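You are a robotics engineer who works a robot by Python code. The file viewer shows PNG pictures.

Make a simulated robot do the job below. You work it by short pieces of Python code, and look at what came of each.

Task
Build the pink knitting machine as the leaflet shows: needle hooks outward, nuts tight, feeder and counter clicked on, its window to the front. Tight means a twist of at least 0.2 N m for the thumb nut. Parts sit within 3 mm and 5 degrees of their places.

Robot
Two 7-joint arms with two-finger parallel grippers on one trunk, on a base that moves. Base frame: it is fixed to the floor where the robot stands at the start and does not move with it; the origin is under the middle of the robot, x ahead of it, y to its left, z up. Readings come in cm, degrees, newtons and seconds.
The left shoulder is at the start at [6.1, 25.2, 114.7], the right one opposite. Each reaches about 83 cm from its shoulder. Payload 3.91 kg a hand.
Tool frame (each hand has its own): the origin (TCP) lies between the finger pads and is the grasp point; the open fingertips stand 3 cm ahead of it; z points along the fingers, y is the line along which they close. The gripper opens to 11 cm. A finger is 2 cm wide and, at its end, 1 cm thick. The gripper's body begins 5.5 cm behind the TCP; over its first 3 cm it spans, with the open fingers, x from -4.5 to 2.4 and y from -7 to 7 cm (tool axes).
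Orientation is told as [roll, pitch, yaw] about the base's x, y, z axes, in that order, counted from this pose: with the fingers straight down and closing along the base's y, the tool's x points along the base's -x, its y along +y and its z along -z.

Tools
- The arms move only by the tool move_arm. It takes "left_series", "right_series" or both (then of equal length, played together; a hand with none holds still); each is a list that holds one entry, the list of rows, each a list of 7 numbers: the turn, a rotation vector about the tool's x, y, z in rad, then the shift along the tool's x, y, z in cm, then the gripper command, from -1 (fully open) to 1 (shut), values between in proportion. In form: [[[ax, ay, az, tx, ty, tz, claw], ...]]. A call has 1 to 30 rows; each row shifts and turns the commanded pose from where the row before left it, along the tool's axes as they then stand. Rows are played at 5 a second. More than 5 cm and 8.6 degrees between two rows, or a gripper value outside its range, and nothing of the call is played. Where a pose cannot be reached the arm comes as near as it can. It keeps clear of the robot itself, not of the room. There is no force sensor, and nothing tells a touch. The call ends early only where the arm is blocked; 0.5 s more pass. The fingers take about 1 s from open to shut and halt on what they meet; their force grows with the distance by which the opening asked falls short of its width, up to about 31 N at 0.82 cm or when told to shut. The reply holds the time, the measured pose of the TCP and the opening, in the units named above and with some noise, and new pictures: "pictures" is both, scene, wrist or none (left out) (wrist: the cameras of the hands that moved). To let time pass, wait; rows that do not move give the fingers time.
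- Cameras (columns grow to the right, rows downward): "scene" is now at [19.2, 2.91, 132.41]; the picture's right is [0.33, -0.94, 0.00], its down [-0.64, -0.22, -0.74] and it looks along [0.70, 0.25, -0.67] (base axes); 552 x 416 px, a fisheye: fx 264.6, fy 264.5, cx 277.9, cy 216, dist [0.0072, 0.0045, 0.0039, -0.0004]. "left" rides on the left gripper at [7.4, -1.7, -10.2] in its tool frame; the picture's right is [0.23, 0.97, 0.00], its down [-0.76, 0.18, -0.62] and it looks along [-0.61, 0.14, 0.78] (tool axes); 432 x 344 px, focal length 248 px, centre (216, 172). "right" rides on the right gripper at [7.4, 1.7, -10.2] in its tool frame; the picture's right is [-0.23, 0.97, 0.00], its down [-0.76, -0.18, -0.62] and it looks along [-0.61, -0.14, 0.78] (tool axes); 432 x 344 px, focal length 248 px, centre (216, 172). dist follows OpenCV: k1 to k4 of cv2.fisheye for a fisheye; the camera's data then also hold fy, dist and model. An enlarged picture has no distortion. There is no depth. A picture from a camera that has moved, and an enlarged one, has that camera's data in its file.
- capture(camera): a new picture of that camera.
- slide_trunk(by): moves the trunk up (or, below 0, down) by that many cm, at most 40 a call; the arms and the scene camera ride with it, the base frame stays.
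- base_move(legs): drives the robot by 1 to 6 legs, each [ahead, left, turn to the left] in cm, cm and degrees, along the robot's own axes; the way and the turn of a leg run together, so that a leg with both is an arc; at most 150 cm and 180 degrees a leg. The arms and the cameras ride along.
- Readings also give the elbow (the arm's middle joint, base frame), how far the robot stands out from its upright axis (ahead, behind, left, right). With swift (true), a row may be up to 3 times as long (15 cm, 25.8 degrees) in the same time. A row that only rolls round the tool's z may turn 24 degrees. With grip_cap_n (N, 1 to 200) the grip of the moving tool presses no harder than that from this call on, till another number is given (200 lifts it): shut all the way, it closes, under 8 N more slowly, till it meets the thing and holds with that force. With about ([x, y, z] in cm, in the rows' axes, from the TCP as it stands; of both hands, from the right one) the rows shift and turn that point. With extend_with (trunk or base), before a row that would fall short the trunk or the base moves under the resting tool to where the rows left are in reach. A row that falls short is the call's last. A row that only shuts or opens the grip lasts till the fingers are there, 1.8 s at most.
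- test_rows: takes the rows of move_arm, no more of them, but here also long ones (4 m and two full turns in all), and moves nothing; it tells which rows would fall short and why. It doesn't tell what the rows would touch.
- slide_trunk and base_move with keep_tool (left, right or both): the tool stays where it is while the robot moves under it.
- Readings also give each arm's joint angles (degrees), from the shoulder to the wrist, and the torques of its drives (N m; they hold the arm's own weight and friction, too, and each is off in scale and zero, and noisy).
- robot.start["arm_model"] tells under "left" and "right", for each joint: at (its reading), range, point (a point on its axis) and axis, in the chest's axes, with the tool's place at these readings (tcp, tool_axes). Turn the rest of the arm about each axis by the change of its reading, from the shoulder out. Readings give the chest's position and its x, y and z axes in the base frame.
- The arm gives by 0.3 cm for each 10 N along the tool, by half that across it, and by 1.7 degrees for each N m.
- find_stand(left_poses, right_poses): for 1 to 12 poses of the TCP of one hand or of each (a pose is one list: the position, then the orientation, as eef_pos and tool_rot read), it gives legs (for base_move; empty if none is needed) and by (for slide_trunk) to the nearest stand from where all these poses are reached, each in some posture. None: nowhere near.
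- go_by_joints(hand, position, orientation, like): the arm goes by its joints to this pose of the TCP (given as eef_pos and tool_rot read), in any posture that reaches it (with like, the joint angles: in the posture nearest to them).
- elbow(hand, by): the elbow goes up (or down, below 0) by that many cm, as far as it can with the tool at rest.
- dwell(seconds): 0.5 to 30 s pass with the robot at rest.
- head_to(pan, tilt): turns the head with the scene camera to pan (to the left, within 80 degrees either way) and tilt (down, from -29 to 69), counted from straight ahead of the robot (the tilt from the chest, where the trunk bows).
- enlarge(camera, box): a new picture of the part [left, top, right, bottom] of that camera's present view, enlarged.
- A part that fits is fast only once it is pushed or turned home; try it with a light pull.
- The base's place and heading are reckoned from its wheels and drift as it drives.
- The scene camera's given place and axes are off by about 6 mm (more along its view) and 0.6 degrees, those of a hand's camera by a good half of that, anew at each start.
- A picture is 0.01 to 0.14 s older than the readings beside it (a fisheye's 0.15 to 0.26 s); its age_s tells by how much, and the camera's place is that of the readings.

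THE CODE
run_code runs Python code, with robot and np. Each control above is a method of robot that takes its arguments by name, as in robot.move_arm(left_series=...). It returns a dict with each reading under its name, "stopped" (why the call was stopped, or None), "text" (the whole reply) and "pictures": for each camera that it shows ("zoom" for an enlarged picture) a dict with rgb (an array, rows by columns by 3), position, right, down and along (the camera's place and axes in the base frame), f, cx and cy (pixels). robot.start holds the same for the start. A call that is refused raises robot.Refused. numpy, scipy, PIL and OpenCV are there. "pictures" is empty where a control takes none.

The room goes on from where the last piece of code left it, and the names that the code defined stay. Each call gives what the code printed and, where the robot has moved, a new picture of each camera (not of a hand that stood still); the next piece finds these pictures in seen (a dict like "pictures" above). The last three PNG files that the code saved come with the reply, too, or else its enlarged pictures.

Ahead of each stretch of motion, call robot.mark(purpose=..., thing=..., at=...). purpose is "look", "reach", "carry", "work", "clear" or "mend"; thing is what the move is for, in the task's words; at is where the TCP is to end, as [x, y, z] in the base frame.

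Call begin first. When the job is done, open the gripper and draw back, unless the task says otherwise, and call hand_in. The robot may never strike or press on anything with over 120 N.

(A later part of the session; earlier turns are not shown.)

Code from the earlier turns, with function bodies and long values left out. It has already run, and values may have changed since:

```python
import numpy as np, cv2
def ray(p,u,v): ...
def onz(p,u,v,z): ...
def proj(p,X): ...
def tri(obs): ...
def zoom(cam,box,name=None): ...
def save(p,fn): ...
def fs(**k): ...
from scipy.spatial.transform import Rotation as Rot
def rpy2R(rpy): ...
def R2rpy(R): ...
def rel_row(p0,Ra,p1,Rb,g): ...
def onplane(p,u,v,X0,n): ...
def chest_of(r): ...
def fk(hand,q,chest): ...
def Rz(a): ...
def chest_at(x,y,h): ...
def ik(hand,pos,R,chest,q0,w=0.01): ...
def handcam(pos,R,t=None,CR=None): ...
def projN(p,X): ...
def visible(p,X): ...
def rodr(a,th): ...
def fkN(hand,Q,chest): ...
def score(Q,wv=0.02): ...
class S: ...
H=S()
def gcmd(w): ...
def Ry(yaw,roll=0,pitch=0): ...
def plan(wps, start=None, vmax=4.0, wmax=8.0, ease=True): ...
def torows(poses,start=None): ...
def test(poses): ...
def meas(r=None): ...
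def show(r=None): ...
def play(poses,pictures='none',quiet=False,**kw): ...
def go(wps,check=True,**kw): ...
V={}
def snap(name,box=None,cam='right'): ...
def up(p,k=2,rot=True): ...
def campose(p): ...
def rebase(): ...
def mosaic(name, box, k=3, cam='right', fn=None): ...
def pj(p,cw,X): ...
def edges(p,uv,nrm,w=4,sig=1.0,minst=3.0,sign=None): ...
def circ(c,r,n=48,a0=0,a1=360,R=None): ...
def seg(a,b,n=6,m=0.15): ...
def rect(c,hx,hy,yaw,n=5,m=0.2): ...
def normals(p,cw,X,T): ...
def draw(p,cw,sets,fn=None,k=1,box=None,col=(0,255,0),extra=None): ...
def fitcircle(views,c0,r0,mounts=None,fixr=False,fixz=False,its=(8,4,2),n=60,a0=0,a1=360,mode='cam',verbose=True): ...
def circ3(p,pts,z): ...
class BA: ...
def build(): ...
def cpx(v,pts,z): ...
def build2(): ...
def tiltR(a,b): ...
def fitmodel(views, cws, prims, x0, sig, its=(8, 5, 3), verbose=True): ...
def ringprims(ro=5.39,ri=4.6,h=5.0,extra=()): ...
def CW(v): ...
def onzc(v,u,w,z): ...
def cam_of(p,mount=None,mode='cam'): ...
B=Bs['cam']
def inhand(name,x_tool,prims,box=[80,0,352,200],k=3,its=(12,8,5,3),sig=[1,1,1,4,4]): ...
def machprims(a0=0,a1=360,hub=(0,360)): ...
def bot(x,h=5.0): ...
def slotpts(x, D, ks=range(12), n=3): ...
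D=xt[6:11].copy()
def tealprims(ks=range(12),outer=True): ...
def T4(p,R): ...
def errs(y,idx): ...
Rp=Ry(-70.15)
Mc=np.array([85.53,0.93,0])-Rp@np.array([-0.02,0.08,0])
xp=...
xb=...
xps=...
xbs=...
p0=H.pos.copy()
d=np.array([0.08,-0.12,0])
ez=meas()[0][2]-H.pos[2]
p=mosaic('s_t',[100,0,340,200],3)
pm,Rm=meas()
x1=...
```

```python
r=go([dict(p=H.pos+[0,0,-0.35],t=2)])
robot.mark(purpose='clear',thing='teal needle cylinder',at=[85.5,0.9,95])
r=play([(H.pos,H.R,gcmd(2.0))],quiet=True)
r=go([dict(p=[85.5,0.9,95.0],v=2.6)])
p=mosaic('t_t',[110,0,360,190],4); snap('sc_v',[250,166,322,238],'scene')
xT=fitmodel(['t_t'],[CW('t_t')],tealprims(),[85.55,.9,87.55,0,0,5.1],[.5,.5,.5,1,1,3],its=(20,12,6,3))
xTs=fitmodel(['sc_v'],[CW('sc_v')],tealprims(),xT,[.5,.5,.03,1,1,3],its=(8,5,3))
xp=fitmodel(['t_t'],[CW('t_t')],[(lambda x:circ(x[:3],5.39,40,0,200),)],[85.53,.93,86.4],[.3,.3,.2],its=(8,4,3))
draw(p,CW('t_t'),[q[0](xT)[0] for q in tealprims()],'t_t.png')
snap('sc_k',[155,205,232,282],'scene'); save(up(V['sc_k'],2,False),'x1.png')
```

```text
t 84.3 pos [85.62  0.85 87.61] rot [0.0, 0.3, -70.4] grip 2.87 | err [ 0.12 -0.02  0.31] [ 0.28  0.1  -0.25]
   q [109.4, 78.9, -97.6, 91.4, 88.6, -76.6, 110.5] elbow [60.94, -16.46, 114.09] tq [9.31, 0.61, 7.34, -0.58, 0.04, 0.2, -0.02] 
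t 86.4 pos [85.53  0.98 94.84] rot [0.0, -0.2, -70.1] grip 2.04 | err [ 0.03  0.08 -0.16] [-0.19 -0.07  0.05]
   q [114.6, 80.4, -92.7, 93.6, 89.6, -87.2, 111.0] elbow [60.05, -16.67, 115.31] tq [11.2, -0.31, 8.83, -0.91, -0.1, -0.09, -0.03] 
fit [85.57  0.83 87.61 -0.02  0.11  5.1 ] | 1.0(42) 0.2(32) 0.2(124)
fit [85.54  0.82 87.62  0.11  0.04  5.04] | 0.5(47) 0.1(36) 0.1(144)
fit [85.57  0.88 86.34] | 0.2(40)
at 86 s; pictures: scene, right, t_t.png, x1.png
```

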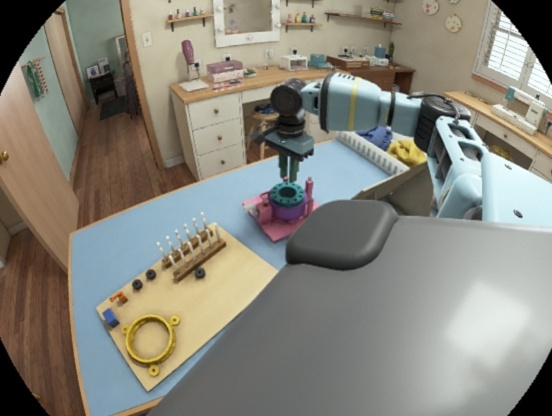

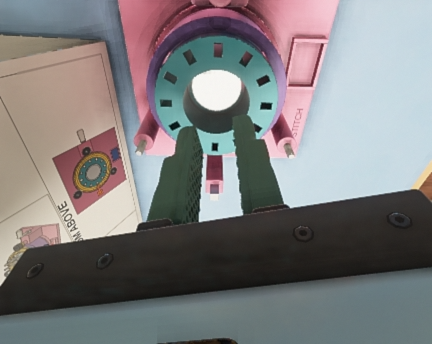

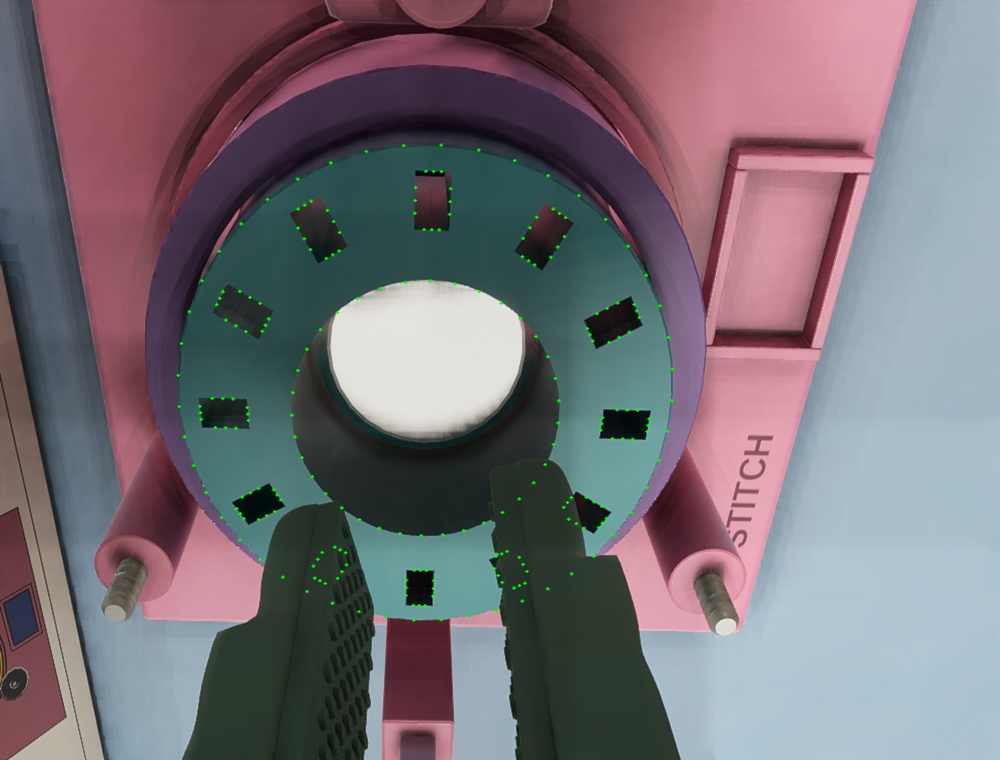

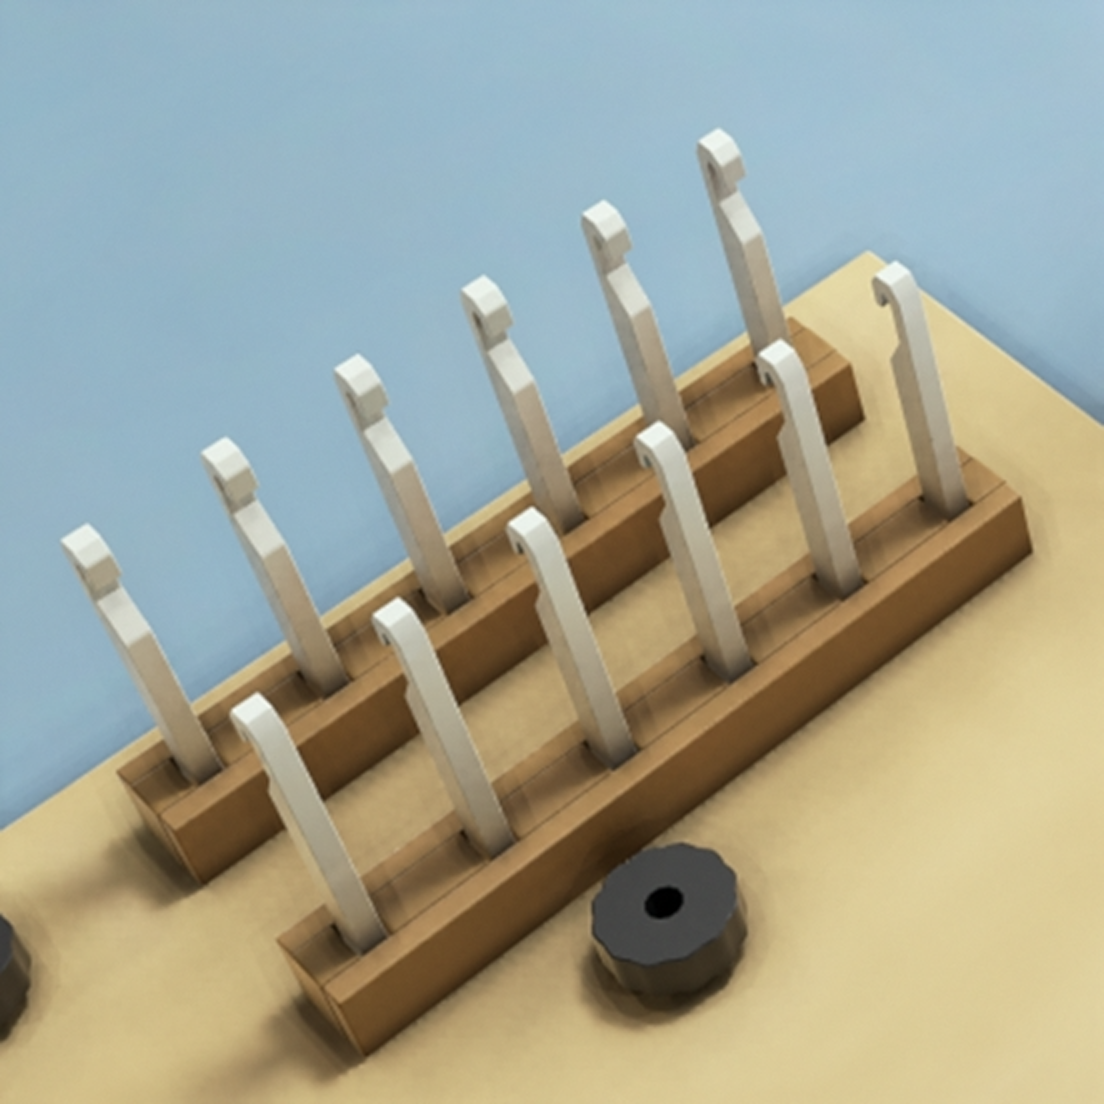

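```python
def rayc(v,u,w,cw=None):
    c,Wc=cw or CW(v); p=V[v]; d=Wc@np.array([(u-p['cx'])/p['f'],(w-p['cy'])/p['f'],1]); return c,d/np.linalg.norm(d)
def tric(obs):
    A=np.zeros((3,3));b=np.zeros(3);rs=[]
    for o_ in obs:
        o,d=rayc(*o_);M=np.eye(3)-np.outer(d,d);A+=M;b+=M@o;rs.append((o,d))
    X=np.linalg.solve(A,b); return X,[round(float(np.linalg.norm(np.cross(X-o,d))),2) for o,d in rs]
print(tric([('sc_k',125,352),('p_t',1020,545)]),tric([('sc_k',196,304.5),('p_t',963,665)]),tric([('sc_k',109.5,224.5),('p_t',1240,672)]))
print('rack top',tric([('sc_k',168,504.5),('p_t',854,349)]),tric([('sc_k',138,470),('p_t',943,351)]),'rack bottom',tric([('sc_k',182.5,527.5),('p_t',829,322)]))
print('nut3',tric([('sc_k',332,451),('p_t',699,541)]))
draw(V['p_t'],CW('p_t'),[],'x1.png',k=3,box=[800,330,1288,760])
draw(V['f_p'],CW('f_p'),[],'x2.png',k=3,box=[700,0,936,350])
```

```text
(array([76.68, 34.05, 89.32]), [0.1, 0.1]) (array([77.68, 31.63, 89.22]), [0.11, 0.11]) (array([82.69, 33.53, 89.1 ]), [0.11, 0.11])
rack top (array([75.13, 34.71, 83.22]), [0.01, 0.01]) (array([76.9 , 35.38, 83.24]), [0.04, 0.04]) rack bottom (array([75.16, 34.69, 81.57]), [0.04, 0.04])
nut3 (array([75.01, 29.26, 82.67]), [0.05, 0.05])
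at 86 s; pictures: x1.png, x2.png
```

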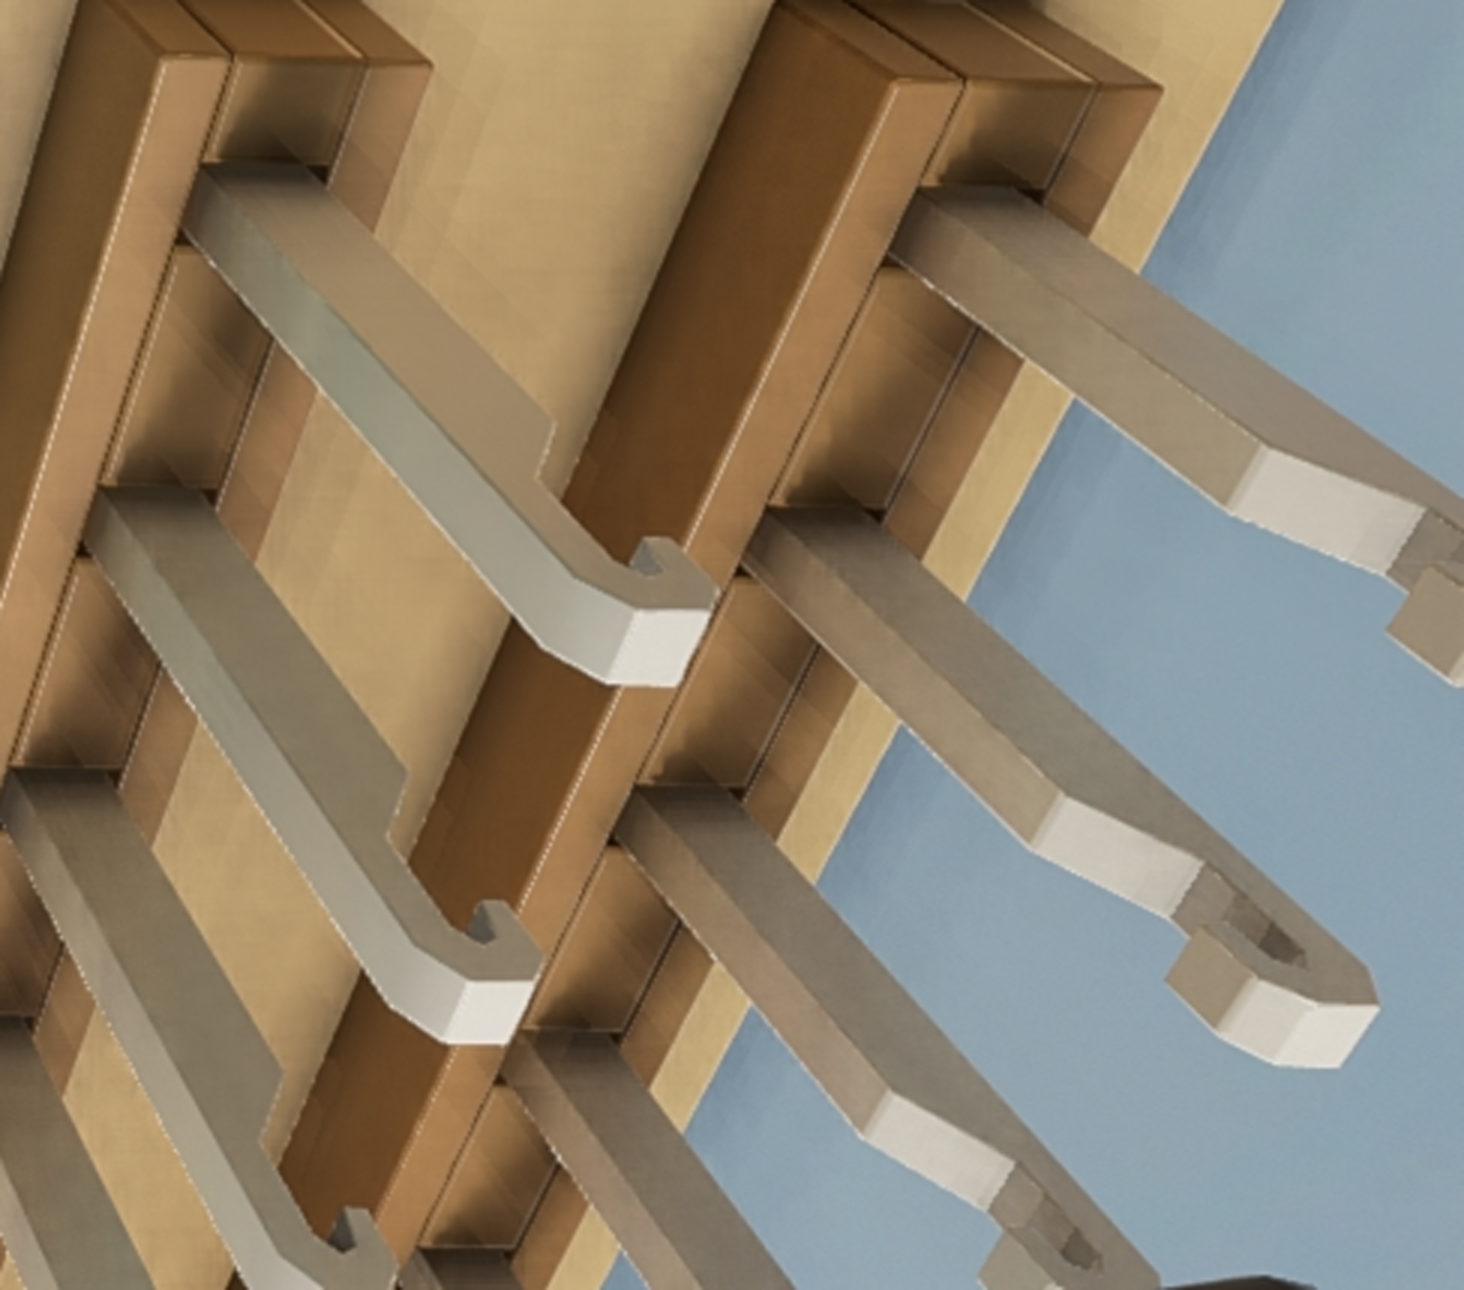

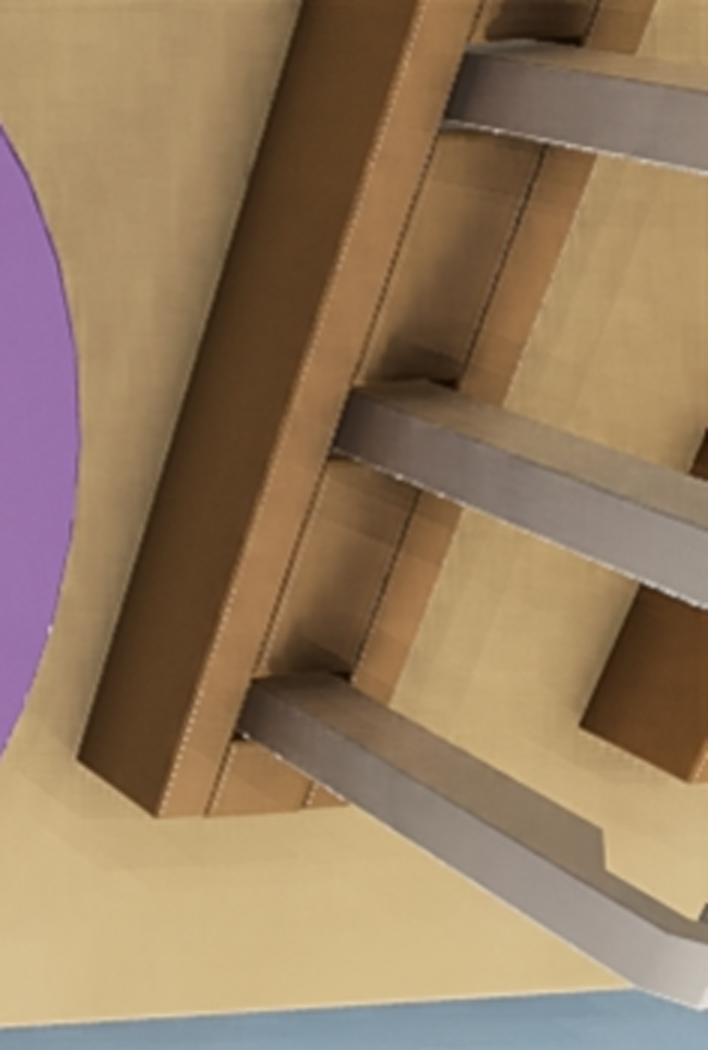

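```python
B.add('D',D,[.1,.1,.1,.05,.05]); B.add('Te0',[67.31,31.42,87.22,21.15]); B.add('Te1',[85.56,.83,87.61,5.1])
def te(x,k): return np.r_[x[k][:3],0,0,x[k][3]]
B.prim('s0',lambda x:slotpts(te(x,'Te0'),x['D'],n=2),['sc_q','p_t','a_tray1']); B.prim('i0',lambda x:circ(x['Te0'][:3],x['D'][1],24),['sc_q','p_t'])
B.prim('s1',lambda x:slotpts(te(x,'Te1'),x['D'],n=2),['sc_v','t_t']); B.prim('i1',lambda x:circ(x['Te1'][:3],x['D'][1],24),['sc_v','t_t'])
B.point('studF',[('t_t',726,626)],lambda x:B.Mp(x,x['stud'][0],-120,x['stud'][1])); B.point('studB',[('t_t',115,613)],lambda x:B.Mp(x,x['stud'][0],120,x['stud'][1]))
B.point('n0',[('sc_k',125,352),('p_t',800+658/3,330+648/3),('a_tray1',239.5,261)])
B.point('n1',[('sc_k',196,304.5),('p_t',800+490/3,330+1012/3),('a_tray1',210.5,264)])
B.point('n5',[('sc_k',447,135),('a_tray1',96,275.5),('f_p',933,326)],sig=3)
B.point('f1',[('sc_k',109.5,224.5),('p_t',800+1327/3,330+1035/3)])
B.point('rk0',[('sc_k',168,504.5),('p_t',800+161/3,330+57/3)]); B.point('rk1',[('sc_k',138,470),('p_t',800+433/3,330+64/3),('a_tray1',274,235.5)])
B.point('rk2',[('sc_k',511,248),('f_p',700+158/3,817/3)]); B.point('rk3',[('sc_k',516.5,276),('f_p',700+78/3,759/3)])
B.point('nut3b',[('sc_k',332,451),('p_t',699,541),('a_tray1',208,199),('sc_q',306.5,70.5)])
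B.pts=[q for q in B.pts if q[0]!='nut3']
B.solve(False)
for w in (6,3): B.detect(w); B.solve()
print({k:v for k,v in B.x.items() if k in('M','stud','peg','hub','wall','Pu','D','Te0','Te1','n0','n1','n5','f1','rk0','rk1','rk2','rk3','nut3b','nut1')})
print(B.sd['mh'],B.sd['ms'],B.x['D'].tolist())
print({k[3:26]:v for k,v in B.x.items() if k.startswith('dv_')})
```

```text
cost 28.4 mh [-0.08  0.07 -0.05  0.08  0.18 -0.11] ms [ 0.24 -0.17 -0.79 -0.43 -0.54  0.28]
cost 225.3 mh [-0.07  0.1  -0.04  0.13  0.15 -0.2 ] ms [ 0.29 -0.19 -0.74 -0.45 -0.5   0.34]
cost 132.5 mh [-0.08  0.12 -0.01  0.2   0.16 -0.21] ms [ 0.32 -0.15 -0.78 -0.5  -0.48  0.34]
{'M': array([85.54,  0.96, 95.38]), 'stud': array([ 6.8 , 89.38]), 'peg': array([ 7.41, 89.94,  0.35]), 'hub': array([ 2.11, 84.24]), 'wall': array([ 5.49,  5.98, 81.38]), 'Pu': array([71.67, 20.33, 86.11,  5.37,  4.58, 81.  ]), 'nut1': array([78.16, 44.74, 82.45]), 'D': array([4.52, 2.47, 3.7 , 0.43, 0.28]), 'Te0': array([67.33, 31.49, 87.32, 21.33]), 'Te1': array([85.52,  0.89, 87.69,  5.23]), 'n0': array([76.78, 34.08, 89.19]), 'n1': array([77.73, 31.66, 89.19]), 'n5': array([81.56, 21.85, 88.94]), 'f1': array([82.63, 33.59, 89.2 ]), 'rk0': array([75.37, 34.74, 82.85]), 'rk1': array([77.28, 35.44, 82.71]), 'rk2': array([81.37, 20.56, 82.28]), 'rk3': array([81.12, 20.61, 80.84]), 'nut3b': array([75.16, 29.26, 82.46])}
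[0.06 0.13 0.16 0.08 0.08 0.1 ] [0.09 0.11 0.23 0.08 0.09 0.11] [4.520691125136135, 2.467106819651697, 3.7048107637766616, 0.4347086496589274, 0.2842905704274809]
{'scene_38.11_28.68_132.0': array([ 0.03, -0.  ,  0.  ,  0.02, -0.03,  0.  ]), 'scene_38.04_28.61_132.3': array([-0.  , -0.  ,  0.  , -0.01,  0.02,  0.01]), 'right_81.96_21.12_120.1': array([-0.03, -0.03,  0.01,  0.05, -0.03,  0.01]), 'right_89.25_10.76_113.2': array([ 0.02, -0.02, -0.04, -0.  ,  0.  ,  0.02]), 'right_99.60_-15.85_118.': array([-0.01,  0.01, -0.01, -0.01,  0.02, -0.02]), 'right_97.66_-4.51_117.6': array([-0.02,  0.02,  0.01, -0.03, -0.01, -0.01]), 'right_64.80_24.42_105.3': array([-0.01, -0.02,  0.  , -0.01, -0.01, -0.01]), 'right_52.54_44.14_126.1': array([-0.  , -0.01, -0.01,  0.01, -0.01, -0.01]), 'scene_38.00_28.58_132.4': array([-0.  ,  0.  ,  0.  ,  0.01, -0.  , -0.01]), 'right_81.79_8.31_106.08': array([ 0.05,  0.06,  0.05, -0.02,  0.02,  0.01]), 'scene_38.06_28.64_132.3': array([-0.01, -0.01,  0.  , -0.04,  0.01, -0.03]), 'right_64.10_38.12_103.9': array([ 0.04,  0.01, -0.02,  0.  ,  0.05, -0.02]), 'scene_37.80_28.48_132.9': array([-0.  , -0.01, -0.02, -0.02,  0.01,  0.02]), 'right_84.69_8.36_105.00': array([-0.03, -0.01,  0.01,  0.01, -0.02,  0.02])}
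at 86 s; pictures: none, as the robot has not moved
```

```python
B.add('wall',[5.45,5.83,82.42]); B.add('Pu',[71.7,20.3,86.05,5.38,4.59,81.]); B.add('hub',[2.1,84.24])
for w in (4,3): B.detect(w); B.solve()
print({k:v for k,v in B.x.items() if k in('M','stud','peg','hub','wall','Pu','D','Te0','Te1','n0','n1','n5','f1','rk0','rk1','rk2','rk3','nut3b','nut1')})
D=B.x['D'].copy()
n0=B.x['n0']; er=B.x['n5']-n0; er[2]=0; print(np.linalg.norm(er)/5); er/=np.linalg.norm(er); eh=np.array([-er[1],er[0],0]); print(np.degrees(np.arctan2(eh[1],eh[0])))
cw=B.cw('p_t')
def onpl(v,u,w,X0,n,cw=None):
    o,d=rayc(v,u,w,cw); return o+d*((X0-o)@n)/(d@n)
for nm,(u,v) in dict(back_low=(205,165),back_hi=(572,570),top_back=(637,611),top_front=(710,609),front_hi=(715,590),tip_out=(675,539),tip_in=(648,538),shoulder=(556,425),neck=(540,477),front_low=(312,165)).items():
    X=onpl('p_t',800+u/3,330+v/3,n0-0.21*er,er,cw)-n0; print(nm,round(X@eh,2),round(X[2],2))
for u,v in [(637,611),(611,684),(710,609),(674,688)]:
    o,d=rayc('p_t',800+u/3,330+v/3,cw); X=o+d*(n0[2]-o[2])/d[2]-n0; print(round(X@er,2),round(X@eh,2))
tops=dict(far=[(80,536),(219,449),(352,365),(480,286),(599,211),(714,138)],near=[(250,704),(392,609),(525,517),(654,431),(777,349),(894,270)])
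NT={}
for k,L in tops.items():
    NT[k]=[]
    for u,v in L:
        o,d=rayc('sc_k',u/2,v/2,B.cw('sc_k')); X=o+d*(89.17-o[2])/d[2]; NT[k].append(X); print(k,X,round((X-n0)@er,2),round((X-n0)@eh,2))
```

```text
cost 83.1 mh [-0.07  0.12 -0.04  0.15  0.16 -0.2 ] ms [ 0.3  -0.19 -0.76 -0.45 -0.52  0.34]
cost 75.0 mh [-0.07  0.12 -0.04  0.15  0.16 -0.2 ] ms [ 0.3  -0.19 -0.76 -0.45 -0.52  0.34]
{'M': array([85.55,  0.96, 95.37]), 'stud': array([ 6.79, 89.42]), 'peg': array([ 7.41, 89.97,  0.35]), 'hub': array([ 2.1 , 84.28]), 'wall': array([ 5.45,  5.83, 82.48]), 'Pu': array([71.68, 20.33, 86.14,  5.37,  4.58, 81.  ]), 'nut1': array([78.17, 44.74, 82.51]), 'D': array([4.52, 2.47, 3.71, 0.43, 0.28]), 'Te0': array([67.35, 31.49, 87.35, 21.32]), 'Te1': array([85.53,  0.88, 87.72,  5.21]), 'n0': array([76.8 , 34.08, 89.21]), 'n1': array([77.76, 31.65, 89.21]), 'n5': array([81.56, 21.84, 88.98]), 'f1': array([82.67, 33.59, 89.22]), 'rk0': array([75.38, 34.74, 82.89]), 'rk1': array([77.29, 35.44, 82.76]), 'rk2': array([81.38, 20.55, 82.31]), 'rk3': array([81.13, 20.6 , 80.88]), 'nut3b': array([75.18, 29.26, 82.5 ])}
2.625658541605269
21.25436606890413
back_low -0.35 -6.65
back_hi -0.35 -0.52
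top_back -0.19 -0.06
top_front 0.25 -0.11
front_hi 0.39 -0.33
tip_out 0.45 -0.95
tip_in 0.29 -0.95
shoulder 0.4 -2.44
neck -0.02 -1.7
front_low 0.48 -6.73
-0.24 -0.23
0.23 -0.18
-0.27 0.18
0.25 0.19
far [81.78 36.01 89.17] 0.0 5.34
far [82.72 33.6  89.17] 2.59 5.34
far [83.69 31.17 89.17] 5.21 5.36
far [84.61 28.72 89.17] 7.83 5.34
far [85.56 26.33 89.17] 10.4 5.35
far [86.53 23.9  89.17] 13.01 5.37
near [76.9  34.09 89.17] 0.03 0.09
near [77.83 31.66 89.17] 2.63 0.07
near [78.81 29.25 89.17] 5.23 0.11
near [79.73 26.81 89.17] 7.84 0.09
near [80.66 24.36 89.17] 10.45 0.07
near [81.61 21.92 89.17] 13.08 0.07
at 86 s; pictures: none, as the robot has not moved
```

```python
YP=-68.8
ND=[np.array([81.72,36.0,89.2])+2.605*i*er for i in range(6)]+[np.array([76.82,34.08,89.2])+2.605*i*er for i in range(6)]
robot.mark(purpose='reach',thing='needle 1',at=[float(v) for v in ND[0]])
r=go([dict(p=ND[0]+[0.3,-2,5.5],R=Ry(YP),g=gcmd(2.2)),dict(p=ND[0]+[0,0,4.0],v=1.5)])
p=mosaic('u_n',[70,0,330,190],4)
draw(p,CW('u_n'),[np.array(ND)],'u_n.png')
```

```text
t 88.9 pos [81.8  35.99 93.32] rot [0.0, -0.2, -69.1] grip 2.14 | err [ 0.08 -0.01  0.12] [-0.19 -0.07 -0.3 ]
   q [113.4, 34.5, -91.1, 82.8, 88.3, -87.6, 145.0] elbow [71.49, 7.07, 113.94] tq [19.18, 0.8, 8.32, -0.13, -0.15, 0.1, -0.01]
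at 89 s; pictures: scene, right, u_n.png
```

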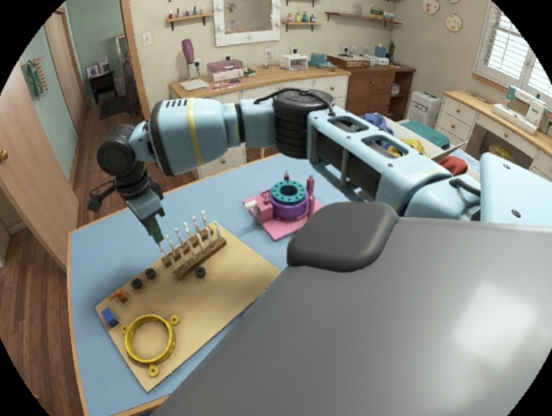

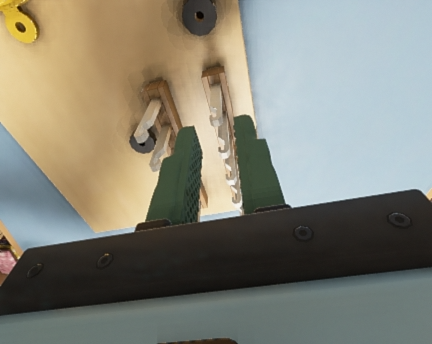

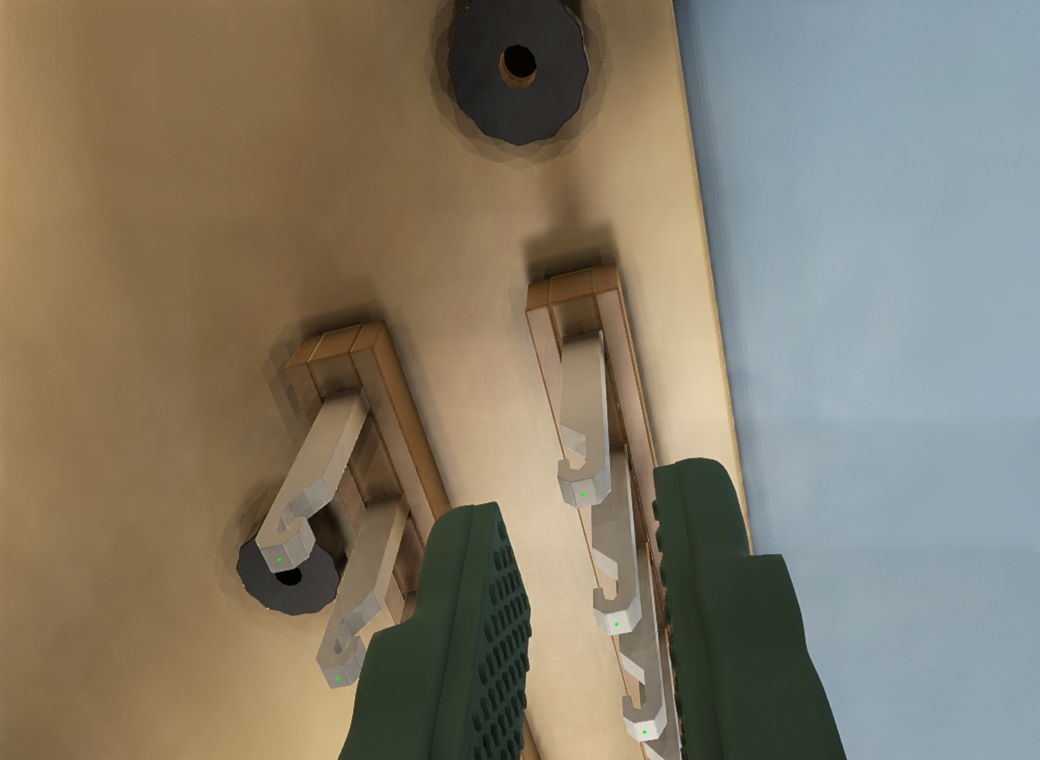

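```python
gp=ND[0]+[0,0,0.15]
r=go([dict(p=gp,g=gcmd(1.8),v=1.6)])
r=play([(H.pos,H.R,1.0)])
G0=meas()
robot.mark(purpose='carry',thing='needle 1',at=[87.7,-2.1,91.5])
r=go([dict(p=gp+[0,0,2.4],v=1.2),dict(p=gp+[0,0,9.3],v=3)])
p=snap('v_n',[176,76,256,140]); save(up(p,3,False),'x1.png')
pm,Rm=meas(); u=proj(robot.capture(camera='scene')['pictures']['scene'],pm+[0,0,-5]); snap('sc_w',[u[0]-30,u[1]-30,u[0]+30,u[1]+30],'scene'); save(up(V['sc_w'],2,False),'x2.png')
```

```text
t 90.2 pos [81.61 36.16 89.39] rot [-0.1, -0.2, -69.1] grip 1.83 | err [-0.11  0.16  0.04] [-0.22  0.02 -0.3 ]
   q [109.6, 33.9, -91.9, 81.8, 85.6, -84.3, 144.8] elbow [71.08, 7.21, 111.89] tq [19.18, 0.9, 8.22, 0.31, -0.12, 0.09, -0.04] 
t 90.7 pos [81.61 36.16 89.38] rot [0.0, -0.2, -69.1] grip 0.7 | err [-0.11  0.16  0.03] [-0.19 -0.07 -0.3 ]
   q [109.6, 33.9, -91.9, 81.9, 85.6, -84.3, 144.8] elbow [71.08, 7.21, 111.89] tq [19.4, 0.56, 8.37, -0.46, -0.08, -0.04, -0.02] 
t 92.4 pos [81.56 36.06 98.61] rot [-0.1, -0.2, -69.1] grip 0.69 | err [-0.16  0.06 -0.04] [-0.22  0.02 -0.3 ]
   q [119.6, 34.5, -90.1, 83.3, 92.6, -92.4, 145.4] elbow [71.5, 7.39, 116.24] tq [18.91, -0.73, 8.5, -1.1, -0.1, 0.11, -0.04]
at 92 s; pictures: scene, right, x1.png, x2.png
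```

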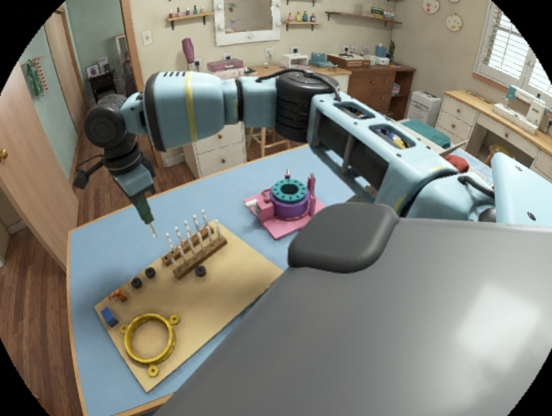

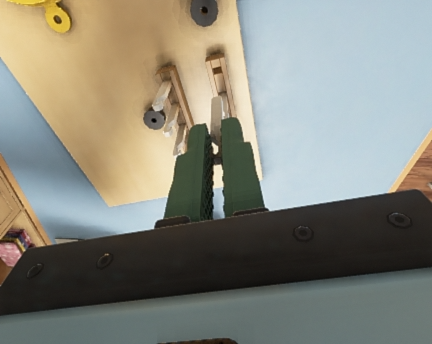

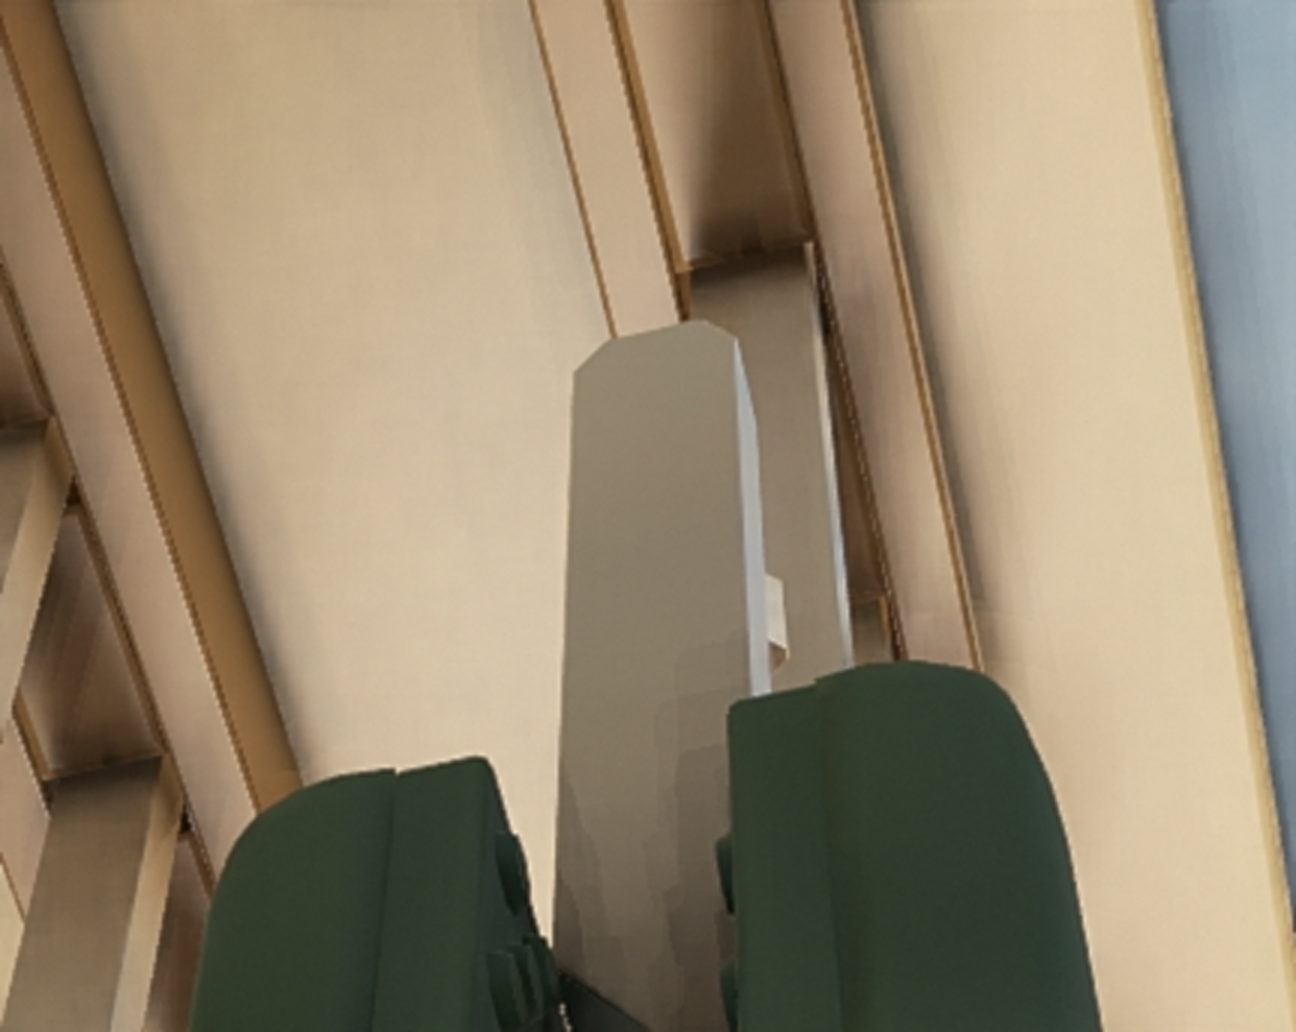

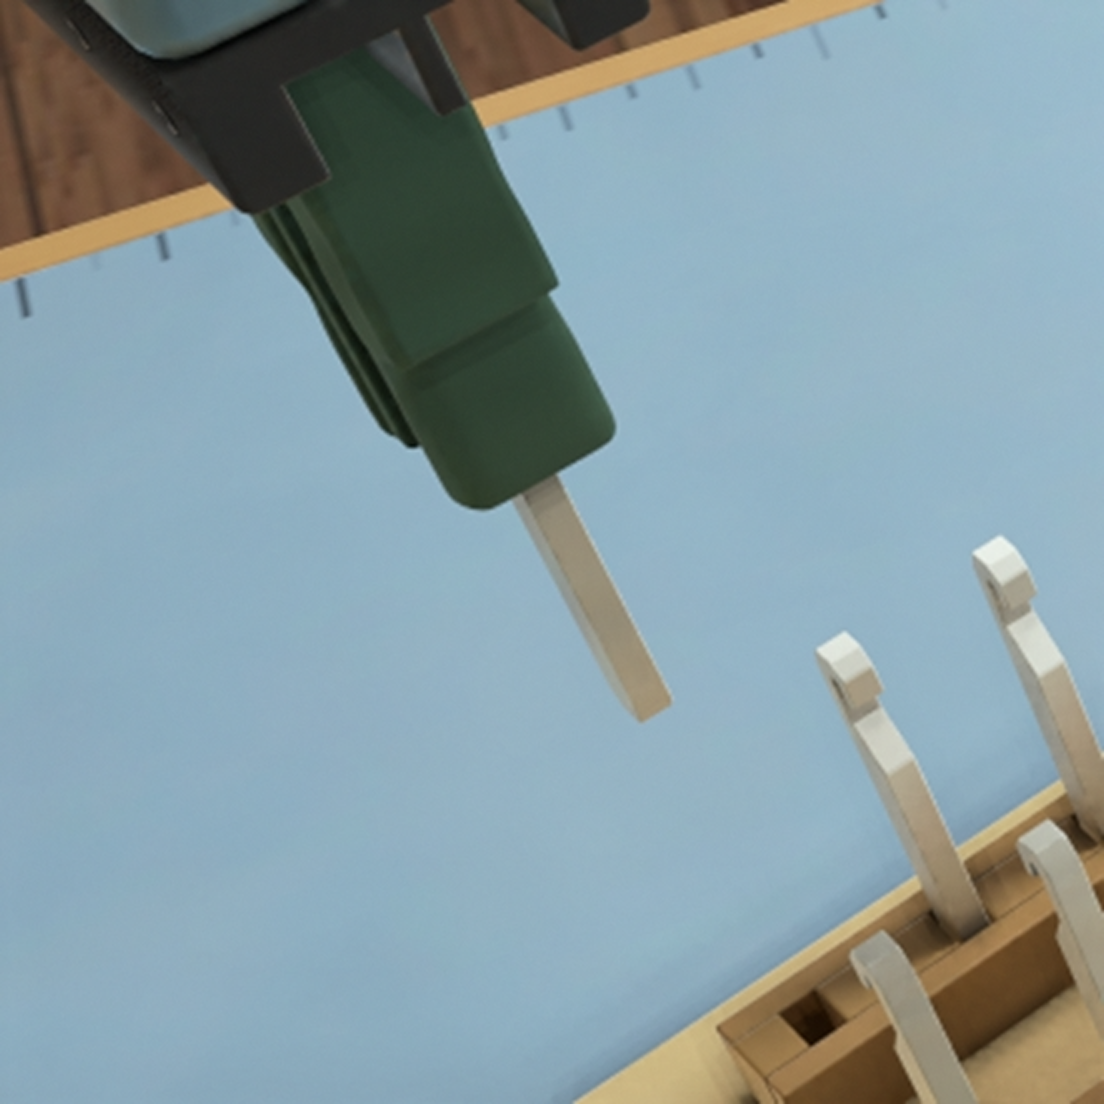

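```python
def needle_edges(tip,Rn,dims,campos,L=4.0,n=(5,3,8)):
    w,t,wb,hc=dims
    prof=[(-w,L),(-w,hc),(-wb,0),(wb,0),(w,hc),(w,L)]
    c=Rn.T@(campos-tip); out=[]
    fn=[]
    for i in range(5):
        (a0,z0),(a1,z1)=prof[i],prof[i+1]; nn=np.array([z1-z0,0,-(a1-a0)]); fn.append((c-np.array([a0,0,z0]))@nn>0)
    for s in (-1,1):
        fs_=(c[1]*s-t)>0
        for i in range(5):
            if fs_!=fn[i]: out.append(((prof[i][0],s*t,prof[i][1]),(prof[i+1][0],s*t,prof[i+1][1]),n[2] if i in(0,4) else (n[0] if i==2 else n[1]),(s,i)))
    for i in range(1,5):
        if fn[i-1]!=fn[i]: out.append(((prof[i][0],-t,prof[i][1]),(prof[i][0],t,prof[i][1]),n[0],(0,i)))
    return out
def needle_pts(tip,Rn,dims,keys,L=4.0):
    w,t,wb,hc=dims; prof=[(-w,L),(-w,hc),(-wb,0),(wb,0),(w,hc),(w,L)]; Xs=[];Ts=[]
    for (s,i),n in keys:
        if s==0: a,b=(prof[i][0],-t,prof[i][1]),(prof[i][0],t,prof[i][1])
        else: a,b=(prof[i][0],s*t,prof[i][1]),(prof[i+1][0],s*t,prof[i+1][1])
        X,T=seg(a,b,n,0.08 if i in(0,4) and s else 0.22); Xs.append(X);Ts.append(T)
    return tip+np.vstack(Xs)@Rn.T,np.vstack(Ts)@Rn.T
def nR(x): return tiltR(x[3],x[4])@Rz(x[5])
def needleprims(x0,views,cws,dims=None,Ls=None):
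    pr=[]
    for k,(v,cw) in enumerate(zip(views,cws)):
        L=4.0 if Ls is None else Ls[k]
        keys=[(e_[3],e_[2]) for e_ in needle_edges(x0[:3],nR(x0),dims if dims is not None else x0[6:10],cw[0],L)]
        pr.append((lambda x,keys=keys,L=L:needle_pts(x[:3],nR(x),dims if dims is not None else x[6:10],keys,L),[v]))
    return pr
pm,Rm=meas()
t0,e_=tric([('v_n',660/3,345/3),('sc_w',324,345)]); print(t0,e_,Rm.T@(t0-pm))
o,d=rayc('v_n',660/3,329/3); X=o+d*((pm[2]-8.2)-o[2])/d[2]; t1=X-0.235*Rm[:,0]; print(Rm.T@(t1-pm))
x0=np.r_[t1,0,0,21,0.375,0.235,0.21,0.35]
pr=needleprims(x0,['v_n'],[CW('v_n')],Ls=[3.5])
xa=fitmodel(['v_n'],[CW('v_n')],pr,x0,[.3,.3,.01,2,2,1,.05,.05,.05,.2],its=(8,5,3)); print(xa[6:].tolist())
draw(V['v_n'],CW('v_n'),[pr[0][0](xa)[0]],'x1.png',k=3)
o,d=rayc('sc_w',324,345); t2=o+d*((t1-o)@d)
x0=np.r_[t2,xa[3:]]; pr=needleprims(x0,['sc_w'],[CW('sc_w')],Ls=[3.5])
xb=fitmodel(['sc_w'],[CW('sc_w')],pr,x0,[.3,.3,.01,2,2,1,.005,.05,.005,.02],its=(10,6,3)); print(xb[6:].tolist())
draw(V['sc_w'],CW('sc_w'),[pr[0][0](xb)[0]],'x2.png',k=6,box=[220,220,380,380])
```

```text
[81.67 36.03 90.49] [0.13, 0.13] [-0.04  0.11  8.12]
[-0.09  0.1   8.2 ]
fit [81.65 35.99 90.41  0.07 -0.05 21.02  0.39  0.22  0.23  0.31] | 0.1(31)
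[0.3942744001318208, 0.22494913485303755, 0.23326316516947557, 0.30518061794764495]
fit [81.47 35.97 90.5  -0.01 -0.21 21.32  0.39  0.23  0.23  0.3 ] | 0.1(32)
[0.3944524429762138, 0.2308299037620087, 0.23357584455228683, 0.30375362447922577]
at 92 s; pictures: x1.png, x2.png
```

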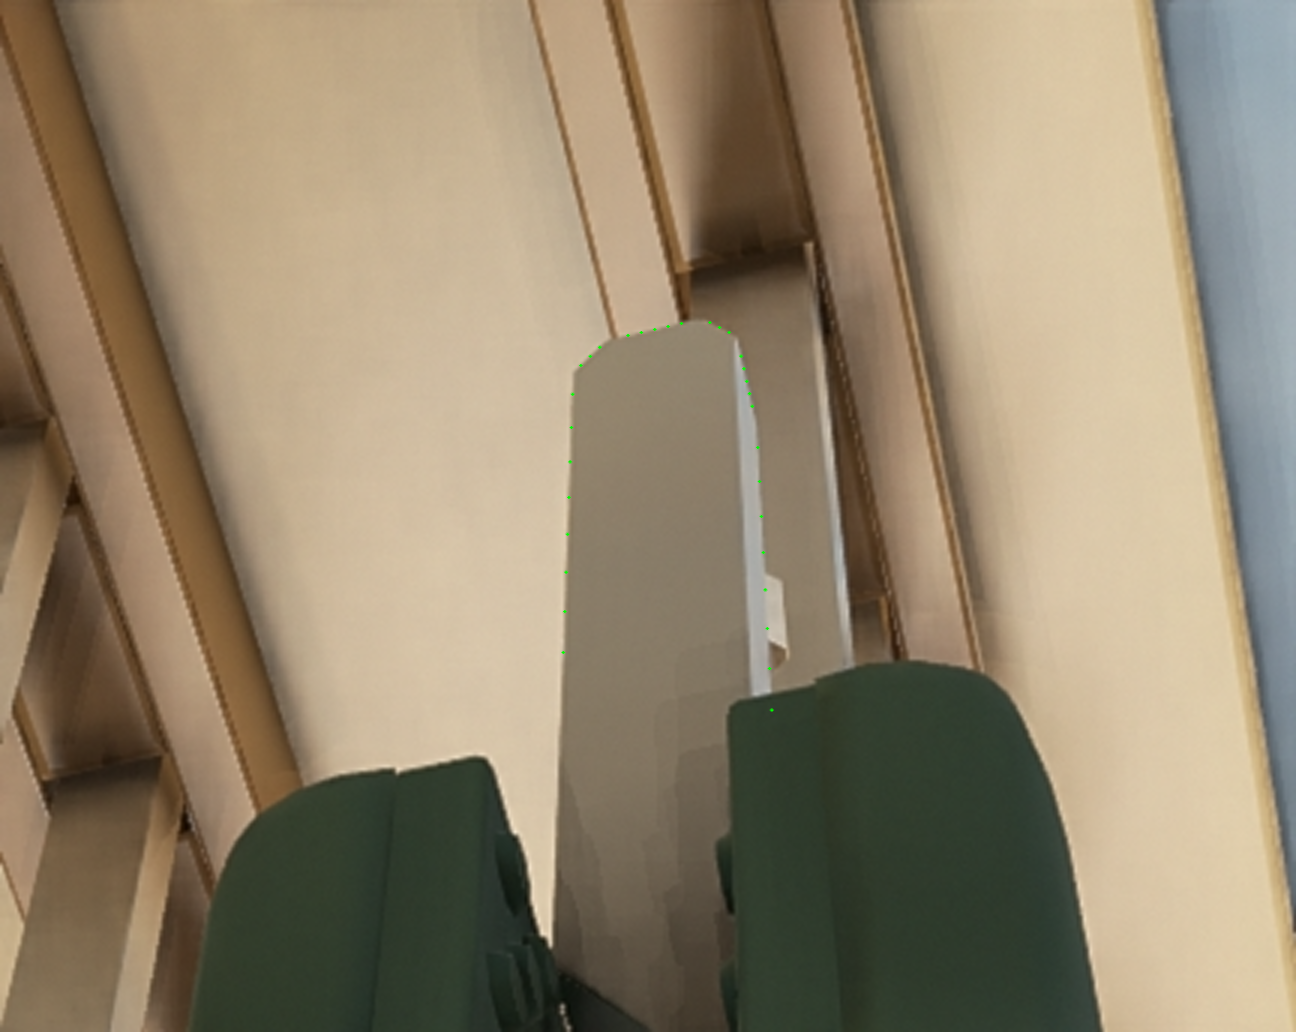

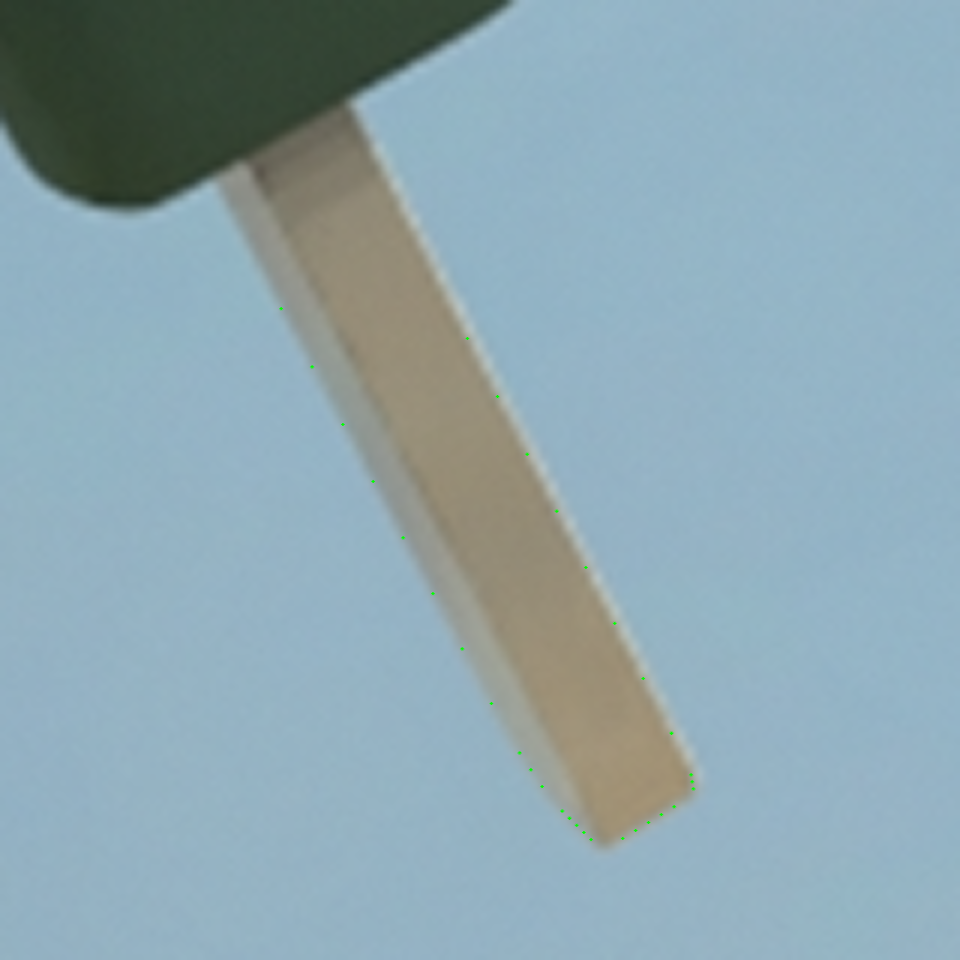

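```python
DIM=(0.393,0.226,0.233,0.305)
TE=np.array([85.55,0.85,87.65,0,0,5.15])
def slotpos(k): return TE[:3]+Rz(TE[5]+30*k)@np.array([D[2],0,0])
FULL=set()
fmask=np.ones((344,432),np.uint8)
cv2.fillPoly(fmask,[np.array([(160,235),(174,152),(184,148),(188,122),(208,120),(209,92),(225,89),(226,114),(243,114),(246,139),(256,139),(268,215)],np.int32)],0)
cv2.fillPoly(fmask,[np.array([(0,250),(30,240),(432,183),(432,344),(0,344)],np.int32)],0)
def seg_dist(a,b,c,d):
    # distance between sight segments a->b (N) and the vertical segment c-d, in plan, with heights
    ab=b-a; t=np.clip(((c[:2]-a[:,:2])*ab[:,:2]).sum(1)/(ab[:,:2]**2).sum(1),0,1); X=a+t[:,None]*ab
    out=np.full(len(a),9.)
    for s in np.linspace(0,1,12):
        q=c+s*(d-c); t=np.clip(((q-a)*ab).sum(1)/(ab**2).sum(1),0,1); out=np.minimum(out,np.linalg.norm(a+t[:,None]*ab-q,axis=1))
    return out
def teal_pnp(v,tip=None,its=(10,5,3),verbose=False,hand=True):
    cw=CW(v); p=V[v]
    X1,T1=slotpts(TE,D,[k for k in range(12) if k not in FULL],3) if len(FULL)<12 else (np.zeros((0,3)),np.zeros((0,3)))
    X2,T2=circ(TE[:3],D[1],60); X3,T3=circ(TE[:3],D[0]-0.01,72)
    far=((X3-TE[:3])@(cw[0]-TE[:3])*[1]<0.15*np.linalg.norm((cw[0]-TE[:3])[:2])*D[0])
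    X=np.vstack([X1,X2,X3[far]]);T=np.vstack([T1,T2,T3[far]]); ok=np.ones(len(X),bool); C=np.tile(cw[0],(len(X),1))
    for k in FULL: ok&=seg_dist(X,C,slotpos(k),slotpos(k)+[0,0,3.8])>0.55
    if tip is not None:
        ok&=seg_dist(X,C,tip,tip+[0,0,5])>0.55
        if p['cam']=='scene': ok&=seg_dist(X,C,tip+[0,0,6.5],tip+[0,0,13])>2.2
    if p['cam']=='right' and hand:
        q=(X-cw[0])@cw[1]; uv=np.clip((np.c_[216+247.8*q[:,0]/q[:,2],172+247.8*q[:,1]/q[:,2]]).astype(int),0,[431,343]); ok&=fmask[uv[:,1],uv[:,0]]>0
    X=X[ok]-TE[:3];T=T[ok]
    def Rm_(x): return Rot.from_rotvec(np.radians(x[3:6])).as_matrix()
    sig=[.3,.3,.3,.15,.15,1.] if p['cam']=='right' else [.2,.2,.08,.1,.1,1.]
    x=fitmodel([v],[cw],[(lambda x:(TE[:3]+x[:3]+X@Rm_(x).T,T@Rm_(x).T),)],np.zeros(6),sig,its=its,verbose=verbose)
    Rc=Rm_(x); return (TE[:3]+Rc.T@(cw[0]-TE[:3]-x[:3]),Rc.T@cw[1]),x,X+TE[:3]
def look_teal(name,zc=0.8):
    base=robot.capture(camera='right')['pictures']['right']; u=proj(base,TE[:3])
    x0=np.clip(u[0]-72,0,288); y0=np.clip(u[1]-62,0,229); snap(name+'h',[x0,y0,x0+144,y0+115])
    base=robot.capture(camera='scene')['pictures']['scene']; u=proj(base,TE[:3]+[0,0,zc]); snap(name+'s',[u[0]-30,u[1]-30,u[0]+30,u[1]+30],'scene')
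def measure(name,k,tt,img=True,verbose=False):
    look_teal(name); pm,Rm=meas(); tip=pm+Rm@tt; vs=[name+'h',name+'s']; cws=[];Xs=[];xs=[]
    for v in vs:
        cw,x,X=teal_pnp(v,tip,verbose=verbose); cws.append(cw);Xs.append(X);xs.append(x)
    az=TE[5]+30*k; x0=np.r_[tip-xs[0][:3],0,0,az]
    pr=needleprims(x0,vs,cws,DIM,Ls=[3.0,3.5])
    xn=fitmodel(vs,cws,pr,x0,[.2,.2,.15,1.5,1.5,1.5],its=(7,4,3),verbose=True)
    d=xn[:3]-slotpos(k); l=Rz(-az)@d; tl=Rz(-az)@tiltR(xn[3],xn[4])[:,2]
    print('tip-slot rad %.3f tan %.3f z %.3f | lean rad %.1f tan %.1f yaw %.1f'%(*l,np.degrees(tl[0]),np.degrees(tl[1]),xn[5]-az),'| pnp',xs[0][:3],xs[1][:3],'| in tool',Rm.T@(xn[:3]+xs[0][:3]-pm))
    if img:
        a=draw(V[vs[0]],cws[0],[Xs[0],pr[0][0](xn)[0]],k=2); b=draw(V[vs[1]],cws[1],[Xs[1],pr[1][0](xn)[0]],k=688/552)
        save(np.hstack([a,b[:688]]),'x1.png')
    return d,xn,Rm.T@(xn[:3]+xs[0][:3]-pm)
TT=np.array([-0.07,0.10,8.15])
k=10; Rp=Ry(TE[5]+30*k+90-360); hp=slotpos(k)+[0,0,0.4]-Rp@TT; print(hp)
r=go([dict(p=[hp[0],hp[1],98.7],R=Rp),dict(p=hp+[0,0,0.6],v=1.2),dict(p=hp,v=0.6)])
d,xn,tt=measure('N0a',k,TT,verbose=True)
```

```text
[87.68 -2.3  96.2 ]
t 96.0 pos [87.91 -2.21 96.28] rot [-0.1, 0.1, 35.1] grip 0.69 | err [0.23 0.09 0.08] [-0.14  0.02 -0.05]
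   q [115.2, 80.3, -88.2, 86.2, 89.7, -91.1, -1.7] elbow [60.41, -16.47, 114.99] tq [10.67, 1.06, 8.54, -0.16, 0.04, 0.02, -0.07] 
fit [-0.03  0.09  0.05  0.06 -0.07 -0.04] | 0.1(202)
fit [0.08 0.01 0.01 0.02 0.03 0.  ] | 0.1(235)
fit [ 87.88  -2.32  88.22  -0.65   0.83 304.98] | 0.2(32) 0.4(32)
tip-slot rad 0.229 tan 0.075 z 0.572 | lean rad -0.1 tan 1.1 yaw -0.2 | pnp [-0.03  0.09  0.05] [0.08 0.01 0.01] | in tool [0.06 0.03 8.01]
at 96 s; pictures: scene, right, x1.png
```

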